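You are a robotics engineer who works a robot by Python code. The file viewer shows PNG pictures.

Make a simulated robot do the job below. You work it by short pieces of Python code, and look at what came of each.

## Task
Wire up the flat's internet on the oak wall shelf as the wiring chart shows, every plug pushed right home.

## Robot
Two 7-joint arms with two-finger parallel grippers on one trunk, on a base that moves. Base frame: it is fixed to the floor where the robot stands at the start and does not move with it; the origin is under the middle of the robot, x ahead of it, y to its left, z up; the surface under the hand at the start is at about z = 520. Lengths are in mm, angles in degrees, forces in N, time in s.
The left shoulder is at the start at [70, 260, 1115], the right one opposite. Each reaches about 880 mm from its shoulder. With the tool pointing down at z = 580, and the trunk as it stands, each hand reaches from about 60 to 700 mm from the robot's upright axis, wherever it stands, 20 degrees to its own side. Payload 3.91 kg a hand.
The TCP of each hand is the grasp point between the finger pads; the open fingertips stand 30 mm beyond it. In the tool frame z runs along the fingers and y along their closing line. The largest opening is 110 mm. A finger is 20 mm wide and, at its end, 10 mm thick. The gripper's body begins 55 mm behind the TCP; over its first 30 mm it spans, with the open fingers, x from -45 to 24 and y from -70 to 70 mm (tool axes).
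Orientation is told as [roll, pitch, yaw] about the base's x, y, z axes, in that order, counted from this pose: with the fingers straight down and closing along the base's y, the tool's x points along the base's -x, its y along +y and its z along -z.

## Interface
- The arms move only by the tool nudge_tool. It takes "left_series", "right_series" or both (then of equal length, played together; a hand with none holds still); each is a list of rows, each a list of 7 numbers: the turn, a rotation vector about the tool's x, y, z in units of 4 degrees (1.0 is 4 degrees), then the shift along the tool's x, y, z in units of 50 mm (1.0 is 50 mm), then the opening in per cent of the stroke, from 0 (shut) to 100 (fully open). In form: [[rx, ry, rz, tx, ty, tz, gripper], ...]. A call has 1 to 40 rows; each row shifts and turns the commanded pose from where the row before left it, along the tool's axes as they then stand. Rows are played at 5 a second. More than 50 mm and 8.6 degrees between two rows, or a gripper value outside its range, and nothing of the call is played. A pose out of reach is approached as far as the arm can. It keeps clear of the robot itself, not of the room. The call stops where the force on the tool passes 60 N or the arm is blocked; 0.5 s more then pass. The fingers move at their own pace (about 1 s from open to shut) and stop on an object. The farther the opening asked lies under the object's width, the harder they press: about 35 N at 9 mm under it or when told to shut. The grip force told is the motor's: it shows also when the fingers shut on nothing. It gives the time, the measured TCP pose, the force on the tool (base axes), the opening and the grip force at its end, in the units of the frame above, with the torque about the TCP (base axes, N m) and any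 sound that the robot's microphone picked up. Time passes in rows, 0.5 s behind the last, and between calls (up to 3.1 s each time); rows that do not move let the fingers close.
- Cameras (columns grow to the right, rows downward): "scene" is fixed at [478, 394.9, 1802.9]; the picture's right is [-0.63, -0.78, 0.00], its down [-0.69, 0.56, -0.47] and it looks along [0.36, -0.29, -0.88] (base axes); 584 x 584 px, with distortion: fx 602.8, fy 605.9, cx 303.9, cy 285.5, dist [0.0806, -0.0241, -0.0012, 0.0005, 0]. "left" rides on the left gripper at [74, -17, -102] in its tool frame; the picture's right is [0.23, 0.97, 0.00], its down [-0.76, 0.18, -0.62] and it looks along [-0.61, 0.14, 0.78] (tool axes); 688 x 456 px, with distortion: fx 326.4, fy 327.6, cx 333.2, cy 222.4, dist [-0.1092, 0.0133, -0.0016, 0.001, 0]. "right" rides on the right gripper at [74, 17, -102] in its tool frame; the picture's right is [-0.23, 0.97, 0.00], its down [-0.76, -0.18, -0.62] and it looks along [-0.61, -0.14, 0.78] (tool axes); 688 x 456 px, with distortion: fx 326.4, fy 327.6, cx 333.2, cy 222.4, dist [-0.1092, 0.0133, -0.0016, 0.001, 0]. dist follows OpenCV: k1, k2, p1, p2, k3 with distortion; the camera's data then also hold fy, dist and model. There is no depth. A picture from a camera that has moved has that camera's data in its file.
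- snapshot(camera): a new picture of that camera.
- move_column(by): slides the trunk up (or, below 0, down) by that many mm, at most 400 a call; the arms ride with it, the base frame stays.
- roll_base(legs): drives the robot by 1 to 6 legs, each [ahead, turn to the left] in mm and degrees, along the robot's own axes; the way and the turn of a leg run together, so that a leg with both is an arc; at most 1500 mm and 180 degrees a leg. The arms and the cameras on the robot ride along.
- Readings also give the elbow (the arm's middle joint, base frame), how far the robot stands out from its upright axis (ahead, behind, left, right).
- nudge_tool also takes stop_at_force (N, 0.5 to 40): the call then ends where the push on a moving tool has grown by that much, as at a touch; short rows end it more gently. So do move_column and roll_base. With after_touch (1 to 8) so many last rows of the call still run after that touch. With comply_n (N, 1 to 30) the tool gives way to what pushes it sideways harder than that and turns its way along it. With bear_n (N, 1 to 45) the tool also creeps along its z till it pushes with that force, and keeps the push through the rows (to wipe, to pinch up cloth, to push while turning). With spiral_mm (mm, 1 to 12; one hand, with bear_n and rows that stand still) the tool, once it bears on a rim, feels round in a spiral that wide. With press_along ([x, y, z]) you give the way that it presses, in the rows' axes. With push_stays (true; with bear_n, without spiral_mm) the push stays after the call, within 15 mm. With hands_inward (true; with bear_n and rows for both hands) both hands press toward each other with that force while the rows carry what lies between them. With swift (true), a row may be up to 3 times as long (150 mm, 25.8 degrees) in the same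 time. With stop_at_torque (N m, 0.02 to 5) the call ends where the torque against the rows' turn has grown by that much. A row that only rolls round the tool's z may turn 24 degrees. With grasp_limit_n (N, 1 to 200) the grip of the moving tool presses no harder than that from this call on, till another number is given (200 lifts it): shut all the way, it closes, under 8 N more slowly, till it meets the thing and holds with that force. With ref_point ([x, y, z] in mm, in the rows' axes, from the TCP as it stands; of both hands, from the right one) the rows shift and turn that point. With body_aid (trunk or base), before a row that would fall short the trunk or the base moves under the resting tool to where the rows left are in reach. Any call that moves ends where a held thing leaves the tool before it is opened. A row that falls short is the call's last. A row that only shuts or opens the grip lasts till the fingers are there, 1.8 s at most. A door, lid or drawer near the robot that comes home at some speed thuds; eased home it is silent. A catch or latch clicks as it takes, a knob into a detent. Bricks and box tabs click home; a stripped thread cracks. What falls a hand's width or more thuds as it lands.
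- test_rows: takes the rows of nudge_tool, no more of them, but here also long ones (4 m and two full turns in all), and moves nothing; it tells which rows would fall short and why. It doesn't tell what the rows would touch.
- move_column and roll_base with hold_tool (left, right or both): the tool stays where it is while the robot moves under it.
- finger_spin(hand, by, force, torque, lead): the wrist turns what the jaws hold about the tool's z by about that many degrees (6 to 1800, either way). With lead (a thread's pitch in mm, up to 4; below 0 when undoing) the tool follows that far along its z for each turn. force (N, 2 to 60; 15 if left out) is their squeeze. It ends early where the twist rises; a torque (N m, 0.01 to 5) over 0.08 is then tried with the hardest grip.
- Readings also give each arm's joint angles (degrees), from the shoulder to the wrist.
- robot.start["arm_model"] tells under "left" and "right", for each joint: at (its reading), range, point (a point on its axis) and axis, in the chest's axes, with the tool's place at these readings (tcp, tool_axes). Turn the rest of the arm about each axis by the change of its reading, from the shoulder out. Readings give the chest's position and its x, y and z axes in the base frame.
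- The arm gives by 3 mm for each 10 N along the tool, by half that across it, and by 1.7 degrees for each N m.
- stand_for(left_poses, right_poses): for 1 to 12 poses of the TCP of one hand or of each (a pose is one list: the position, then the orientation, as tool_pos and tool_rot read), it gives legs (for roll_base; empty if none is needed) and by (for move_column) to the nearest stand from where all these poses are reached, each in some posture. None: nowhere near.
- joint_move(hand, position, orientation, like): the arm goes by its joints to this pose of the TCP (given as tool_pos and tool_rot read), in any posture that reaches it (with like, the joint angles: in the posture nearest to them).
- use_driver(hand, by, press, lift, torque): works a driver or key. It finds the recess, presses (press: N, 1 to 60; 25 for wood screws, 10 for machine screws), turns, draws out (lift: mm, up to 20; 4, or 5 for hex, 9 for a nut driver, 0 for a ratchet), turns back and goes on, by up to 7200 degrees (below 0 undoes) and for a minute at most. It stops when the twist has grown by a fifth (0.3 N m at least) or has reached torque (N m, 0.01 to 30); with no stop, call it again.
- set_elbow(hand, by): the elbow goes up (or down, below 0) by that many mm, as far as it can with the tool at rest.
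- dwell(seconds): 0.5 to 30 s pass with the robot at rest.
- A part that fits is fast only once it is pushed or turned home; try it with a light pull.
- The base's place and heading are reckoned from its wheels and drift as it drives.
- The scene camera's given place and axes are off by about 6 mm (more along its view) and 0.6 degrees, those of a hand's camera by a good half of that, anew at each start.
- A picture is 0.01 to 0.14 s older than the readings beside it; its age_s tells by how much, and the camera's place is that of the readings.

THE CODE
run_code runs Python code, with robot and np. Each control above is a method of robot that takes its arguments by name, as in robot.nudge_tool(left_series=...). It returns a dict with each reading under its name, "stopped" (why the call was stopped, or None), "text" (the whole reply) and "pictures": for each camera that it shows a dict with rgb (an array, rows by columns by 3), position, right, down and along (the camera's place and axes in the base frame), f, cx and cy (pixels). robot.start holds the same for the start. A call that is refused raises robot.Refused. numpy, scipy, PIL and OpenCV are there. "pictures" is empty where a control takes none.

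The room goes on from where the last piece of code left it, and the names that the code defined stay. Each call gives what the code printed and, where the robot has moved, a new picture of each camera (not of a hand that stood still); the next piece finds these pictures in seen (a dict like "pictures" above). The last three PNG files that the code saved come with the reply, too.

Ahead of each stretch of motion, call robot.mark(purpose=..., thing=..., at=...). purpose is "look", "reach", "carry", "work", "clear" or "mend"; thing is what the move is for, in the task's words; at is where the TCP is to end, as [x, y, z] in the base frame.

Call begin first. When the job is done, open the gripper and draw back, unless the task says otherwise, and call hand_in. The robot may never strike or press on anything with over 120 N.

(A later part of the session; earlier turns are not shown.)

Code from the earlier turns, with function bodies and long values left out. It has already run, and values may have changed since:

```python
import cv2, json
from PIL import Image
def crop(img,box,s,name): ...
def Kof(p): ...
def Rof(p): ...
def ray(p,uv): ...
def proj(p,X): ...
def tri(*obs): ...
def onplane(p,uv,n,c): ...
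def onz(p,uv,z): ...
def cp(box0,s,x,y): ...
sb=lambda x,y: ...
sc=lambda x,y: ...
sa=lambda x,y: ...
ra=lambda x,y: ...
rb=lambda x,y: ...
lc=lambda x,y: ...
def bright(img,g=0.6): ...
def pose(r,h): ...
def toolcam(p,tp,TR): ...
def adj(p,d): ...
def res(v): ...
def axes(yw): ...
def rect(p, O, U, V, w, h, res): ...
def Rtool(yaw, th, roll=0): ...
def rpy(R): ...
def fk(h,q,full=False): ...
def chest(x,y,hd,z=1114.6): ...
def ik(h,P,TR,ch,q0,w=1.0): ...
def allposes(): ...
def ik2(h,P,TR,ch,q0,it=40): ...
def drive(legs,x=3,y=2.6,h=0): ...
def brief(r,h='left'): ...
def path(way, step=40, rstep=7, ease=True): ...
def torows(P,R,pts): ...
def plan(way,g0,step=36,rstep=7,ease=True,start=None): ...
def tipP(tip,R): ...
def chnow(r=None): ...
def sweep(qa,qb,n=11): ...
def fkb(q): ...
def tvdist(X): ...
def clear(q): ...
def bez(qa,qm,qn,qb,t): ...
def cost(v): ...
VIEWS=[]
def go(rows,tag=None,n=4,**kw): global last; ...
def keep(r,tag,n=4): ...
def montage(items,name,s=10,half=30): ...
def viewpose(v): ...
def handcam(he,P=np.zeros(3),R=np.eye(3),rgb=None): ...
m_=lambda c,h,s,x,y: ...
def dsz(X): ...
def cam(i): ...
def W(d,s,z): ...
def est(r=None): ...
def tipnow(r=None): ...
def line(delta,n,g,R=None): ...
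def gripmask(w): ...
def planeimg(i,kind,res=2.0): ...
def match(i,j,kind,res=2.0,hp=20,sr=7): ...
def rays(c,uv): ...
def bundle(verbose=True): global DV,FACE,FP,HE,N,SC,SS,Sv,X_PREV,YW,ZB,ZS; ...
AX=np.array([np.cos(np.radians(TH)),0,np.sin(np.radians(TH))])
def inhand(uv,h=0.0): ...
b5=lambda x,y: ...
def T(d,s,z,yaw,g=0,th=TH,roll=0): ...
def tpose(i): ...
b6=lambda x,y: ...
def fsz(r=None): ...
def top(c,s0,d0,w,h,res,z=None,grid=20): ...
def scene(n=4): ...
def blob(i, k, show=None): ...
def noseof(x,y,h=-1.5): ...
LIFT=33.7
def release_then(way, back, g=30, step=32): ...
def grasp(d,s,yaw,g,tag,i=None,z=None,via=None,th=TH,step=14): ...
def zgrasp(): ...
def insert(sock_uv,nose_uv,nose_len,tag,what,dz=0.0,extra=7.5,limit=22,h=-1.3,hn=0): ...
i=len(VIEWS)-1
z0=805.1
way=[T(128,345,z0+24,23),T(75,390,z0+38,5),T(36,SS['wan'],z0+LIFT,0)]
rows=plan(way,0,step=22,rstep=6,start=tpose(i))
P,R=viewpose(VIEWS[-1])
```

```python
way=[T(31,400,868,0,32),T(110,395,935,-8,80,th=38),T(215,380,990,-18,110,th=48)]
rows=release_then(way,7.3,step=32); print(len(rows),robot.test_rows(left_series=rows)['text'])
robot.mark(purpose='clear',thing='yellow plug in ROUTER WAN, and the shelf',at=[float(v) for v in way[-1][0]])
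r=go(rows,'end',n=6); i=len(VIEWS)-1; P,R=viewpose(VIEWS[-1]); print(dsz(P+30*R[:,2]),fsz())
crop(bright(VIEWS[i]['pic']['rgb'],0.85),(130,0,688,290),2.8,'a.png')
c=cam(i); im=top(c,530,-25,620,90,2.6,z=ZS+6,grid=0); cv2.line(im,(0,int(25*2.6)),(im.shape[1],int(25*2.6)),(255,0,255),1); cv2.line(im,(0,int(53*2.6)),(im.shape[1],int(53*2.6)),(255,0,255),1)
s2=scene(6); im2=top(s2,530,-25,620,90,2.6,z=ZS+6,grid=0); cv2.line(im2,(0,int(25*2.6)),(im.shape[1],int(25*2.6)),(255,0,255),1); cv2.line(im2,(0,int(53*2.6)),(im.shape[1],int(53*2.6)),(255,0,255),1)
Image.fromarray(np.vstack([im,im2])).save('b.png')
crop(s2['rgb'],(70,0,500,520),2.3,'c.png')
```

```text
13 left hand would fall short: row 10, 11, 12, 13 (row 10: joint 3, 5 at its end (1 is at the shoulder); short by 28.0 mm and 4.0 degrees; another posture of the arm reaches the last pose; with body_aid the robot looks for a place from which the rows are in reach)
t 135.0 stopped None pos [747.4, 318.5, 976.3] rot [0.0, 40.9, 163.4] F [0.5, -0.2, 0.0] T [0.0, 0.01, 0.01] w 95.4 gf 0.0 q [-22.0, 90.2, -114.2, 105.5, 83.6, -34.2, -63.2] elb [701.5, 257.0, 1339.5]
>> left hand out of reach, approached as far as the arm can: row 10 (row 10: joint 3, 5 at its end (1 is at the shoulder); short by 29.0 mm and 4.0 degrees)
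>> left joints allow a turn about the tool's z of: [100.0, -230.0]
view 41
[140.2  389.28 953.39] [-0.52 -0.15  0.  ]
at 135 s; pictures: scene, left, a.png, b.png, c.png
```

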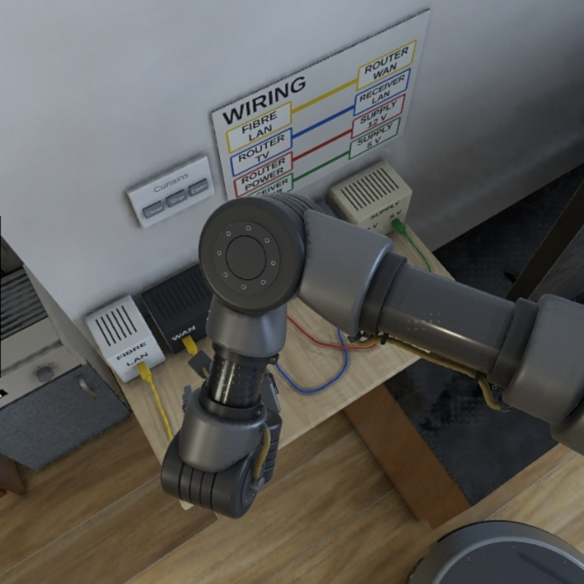

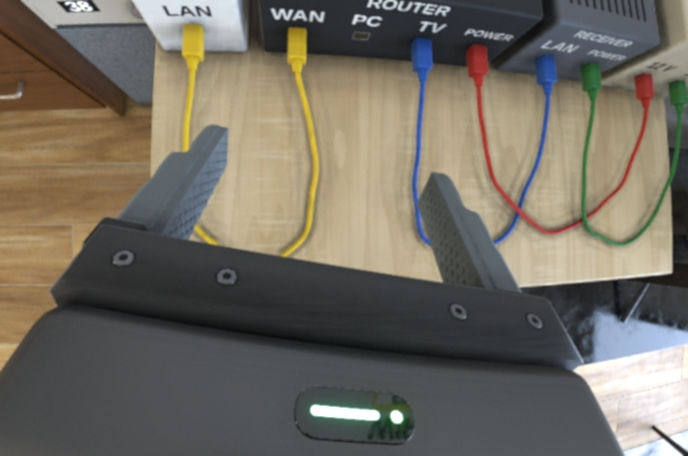

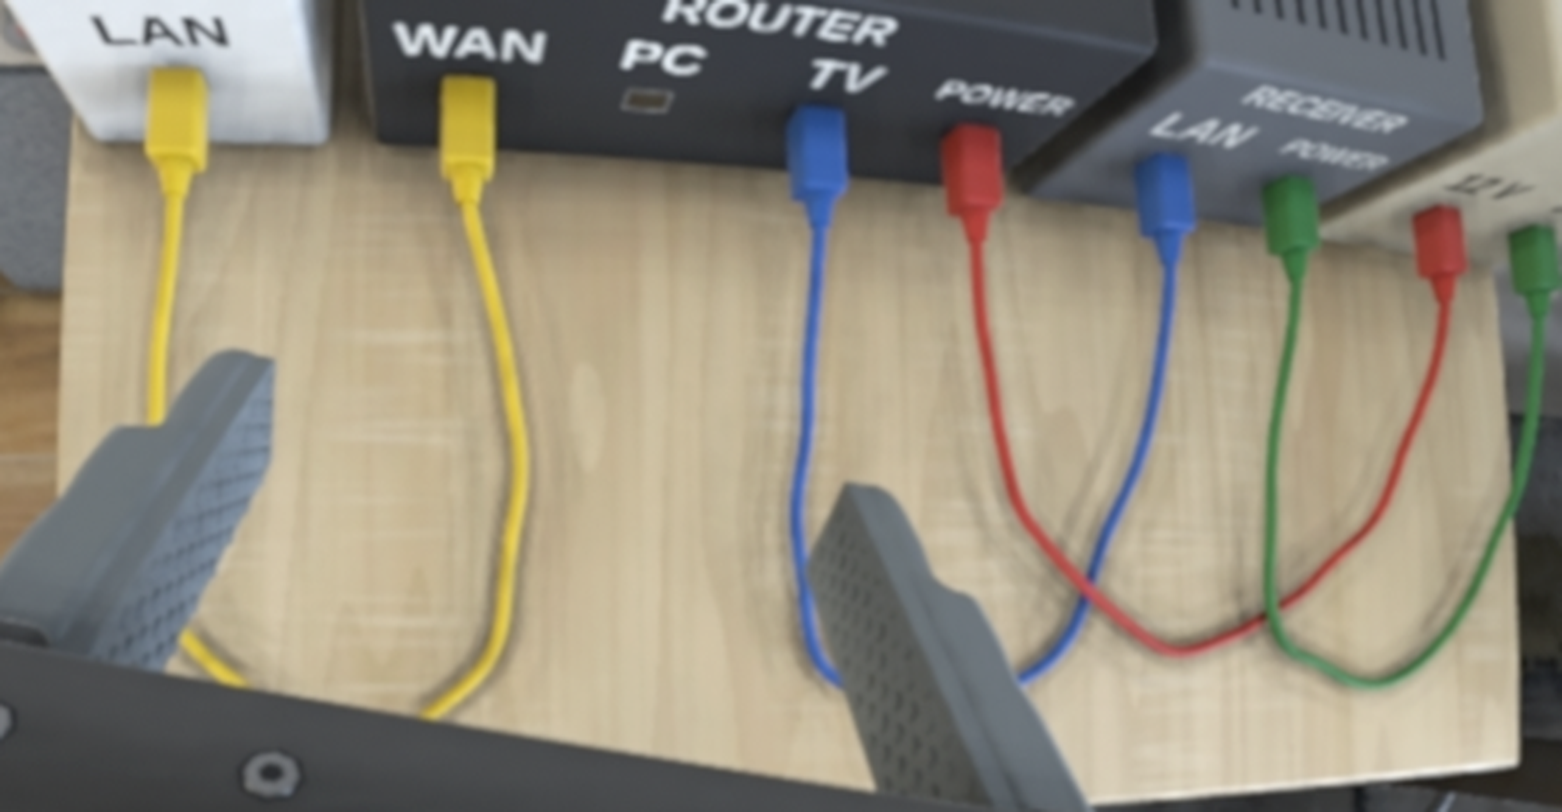

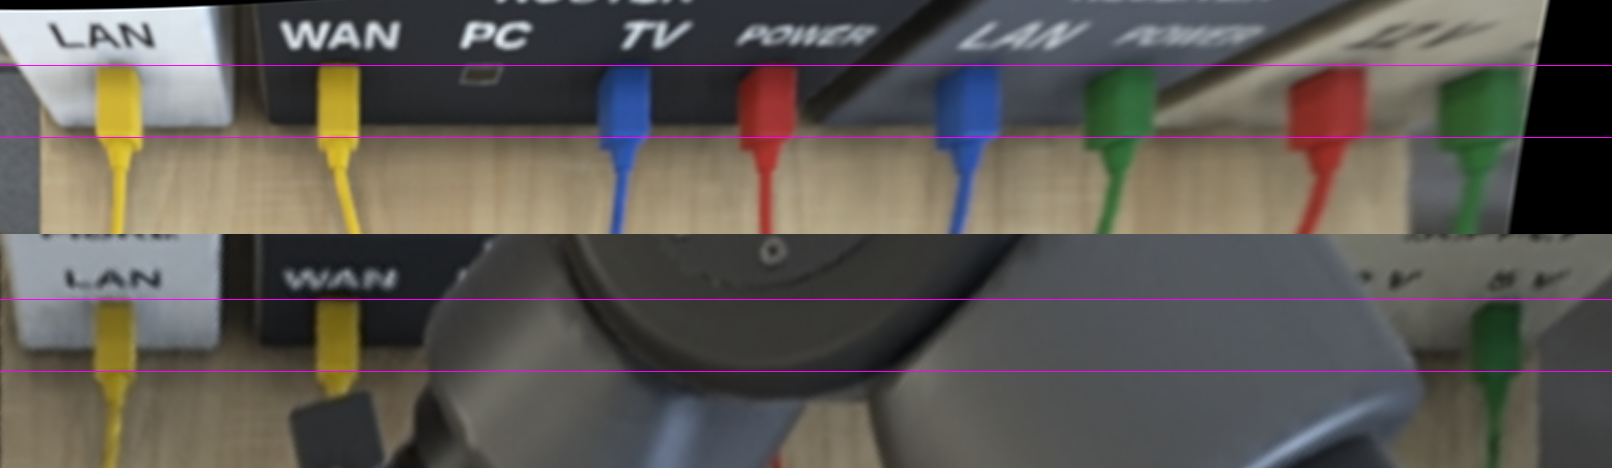

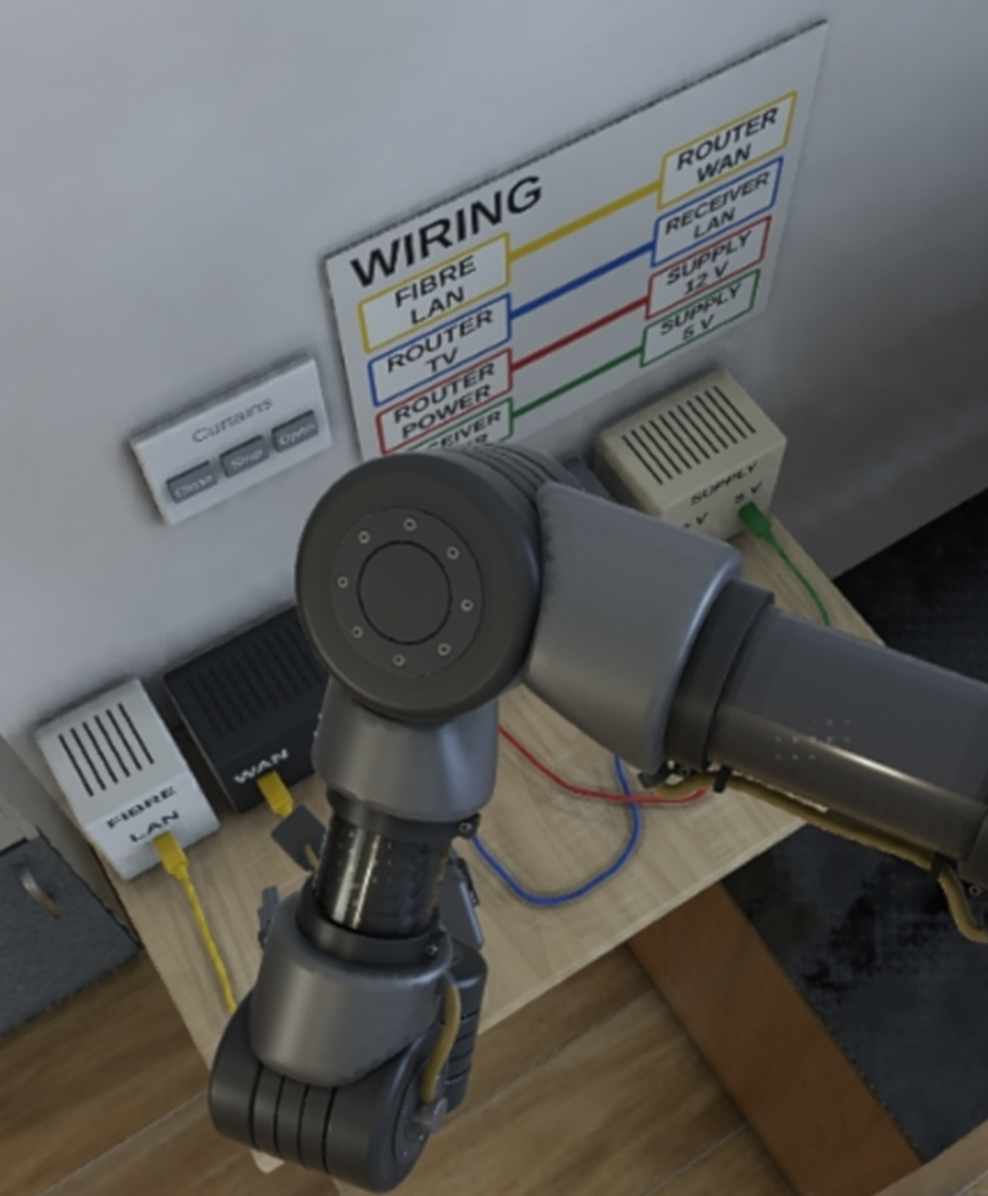

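Request:
hand_in()

```text
Handed in.
```

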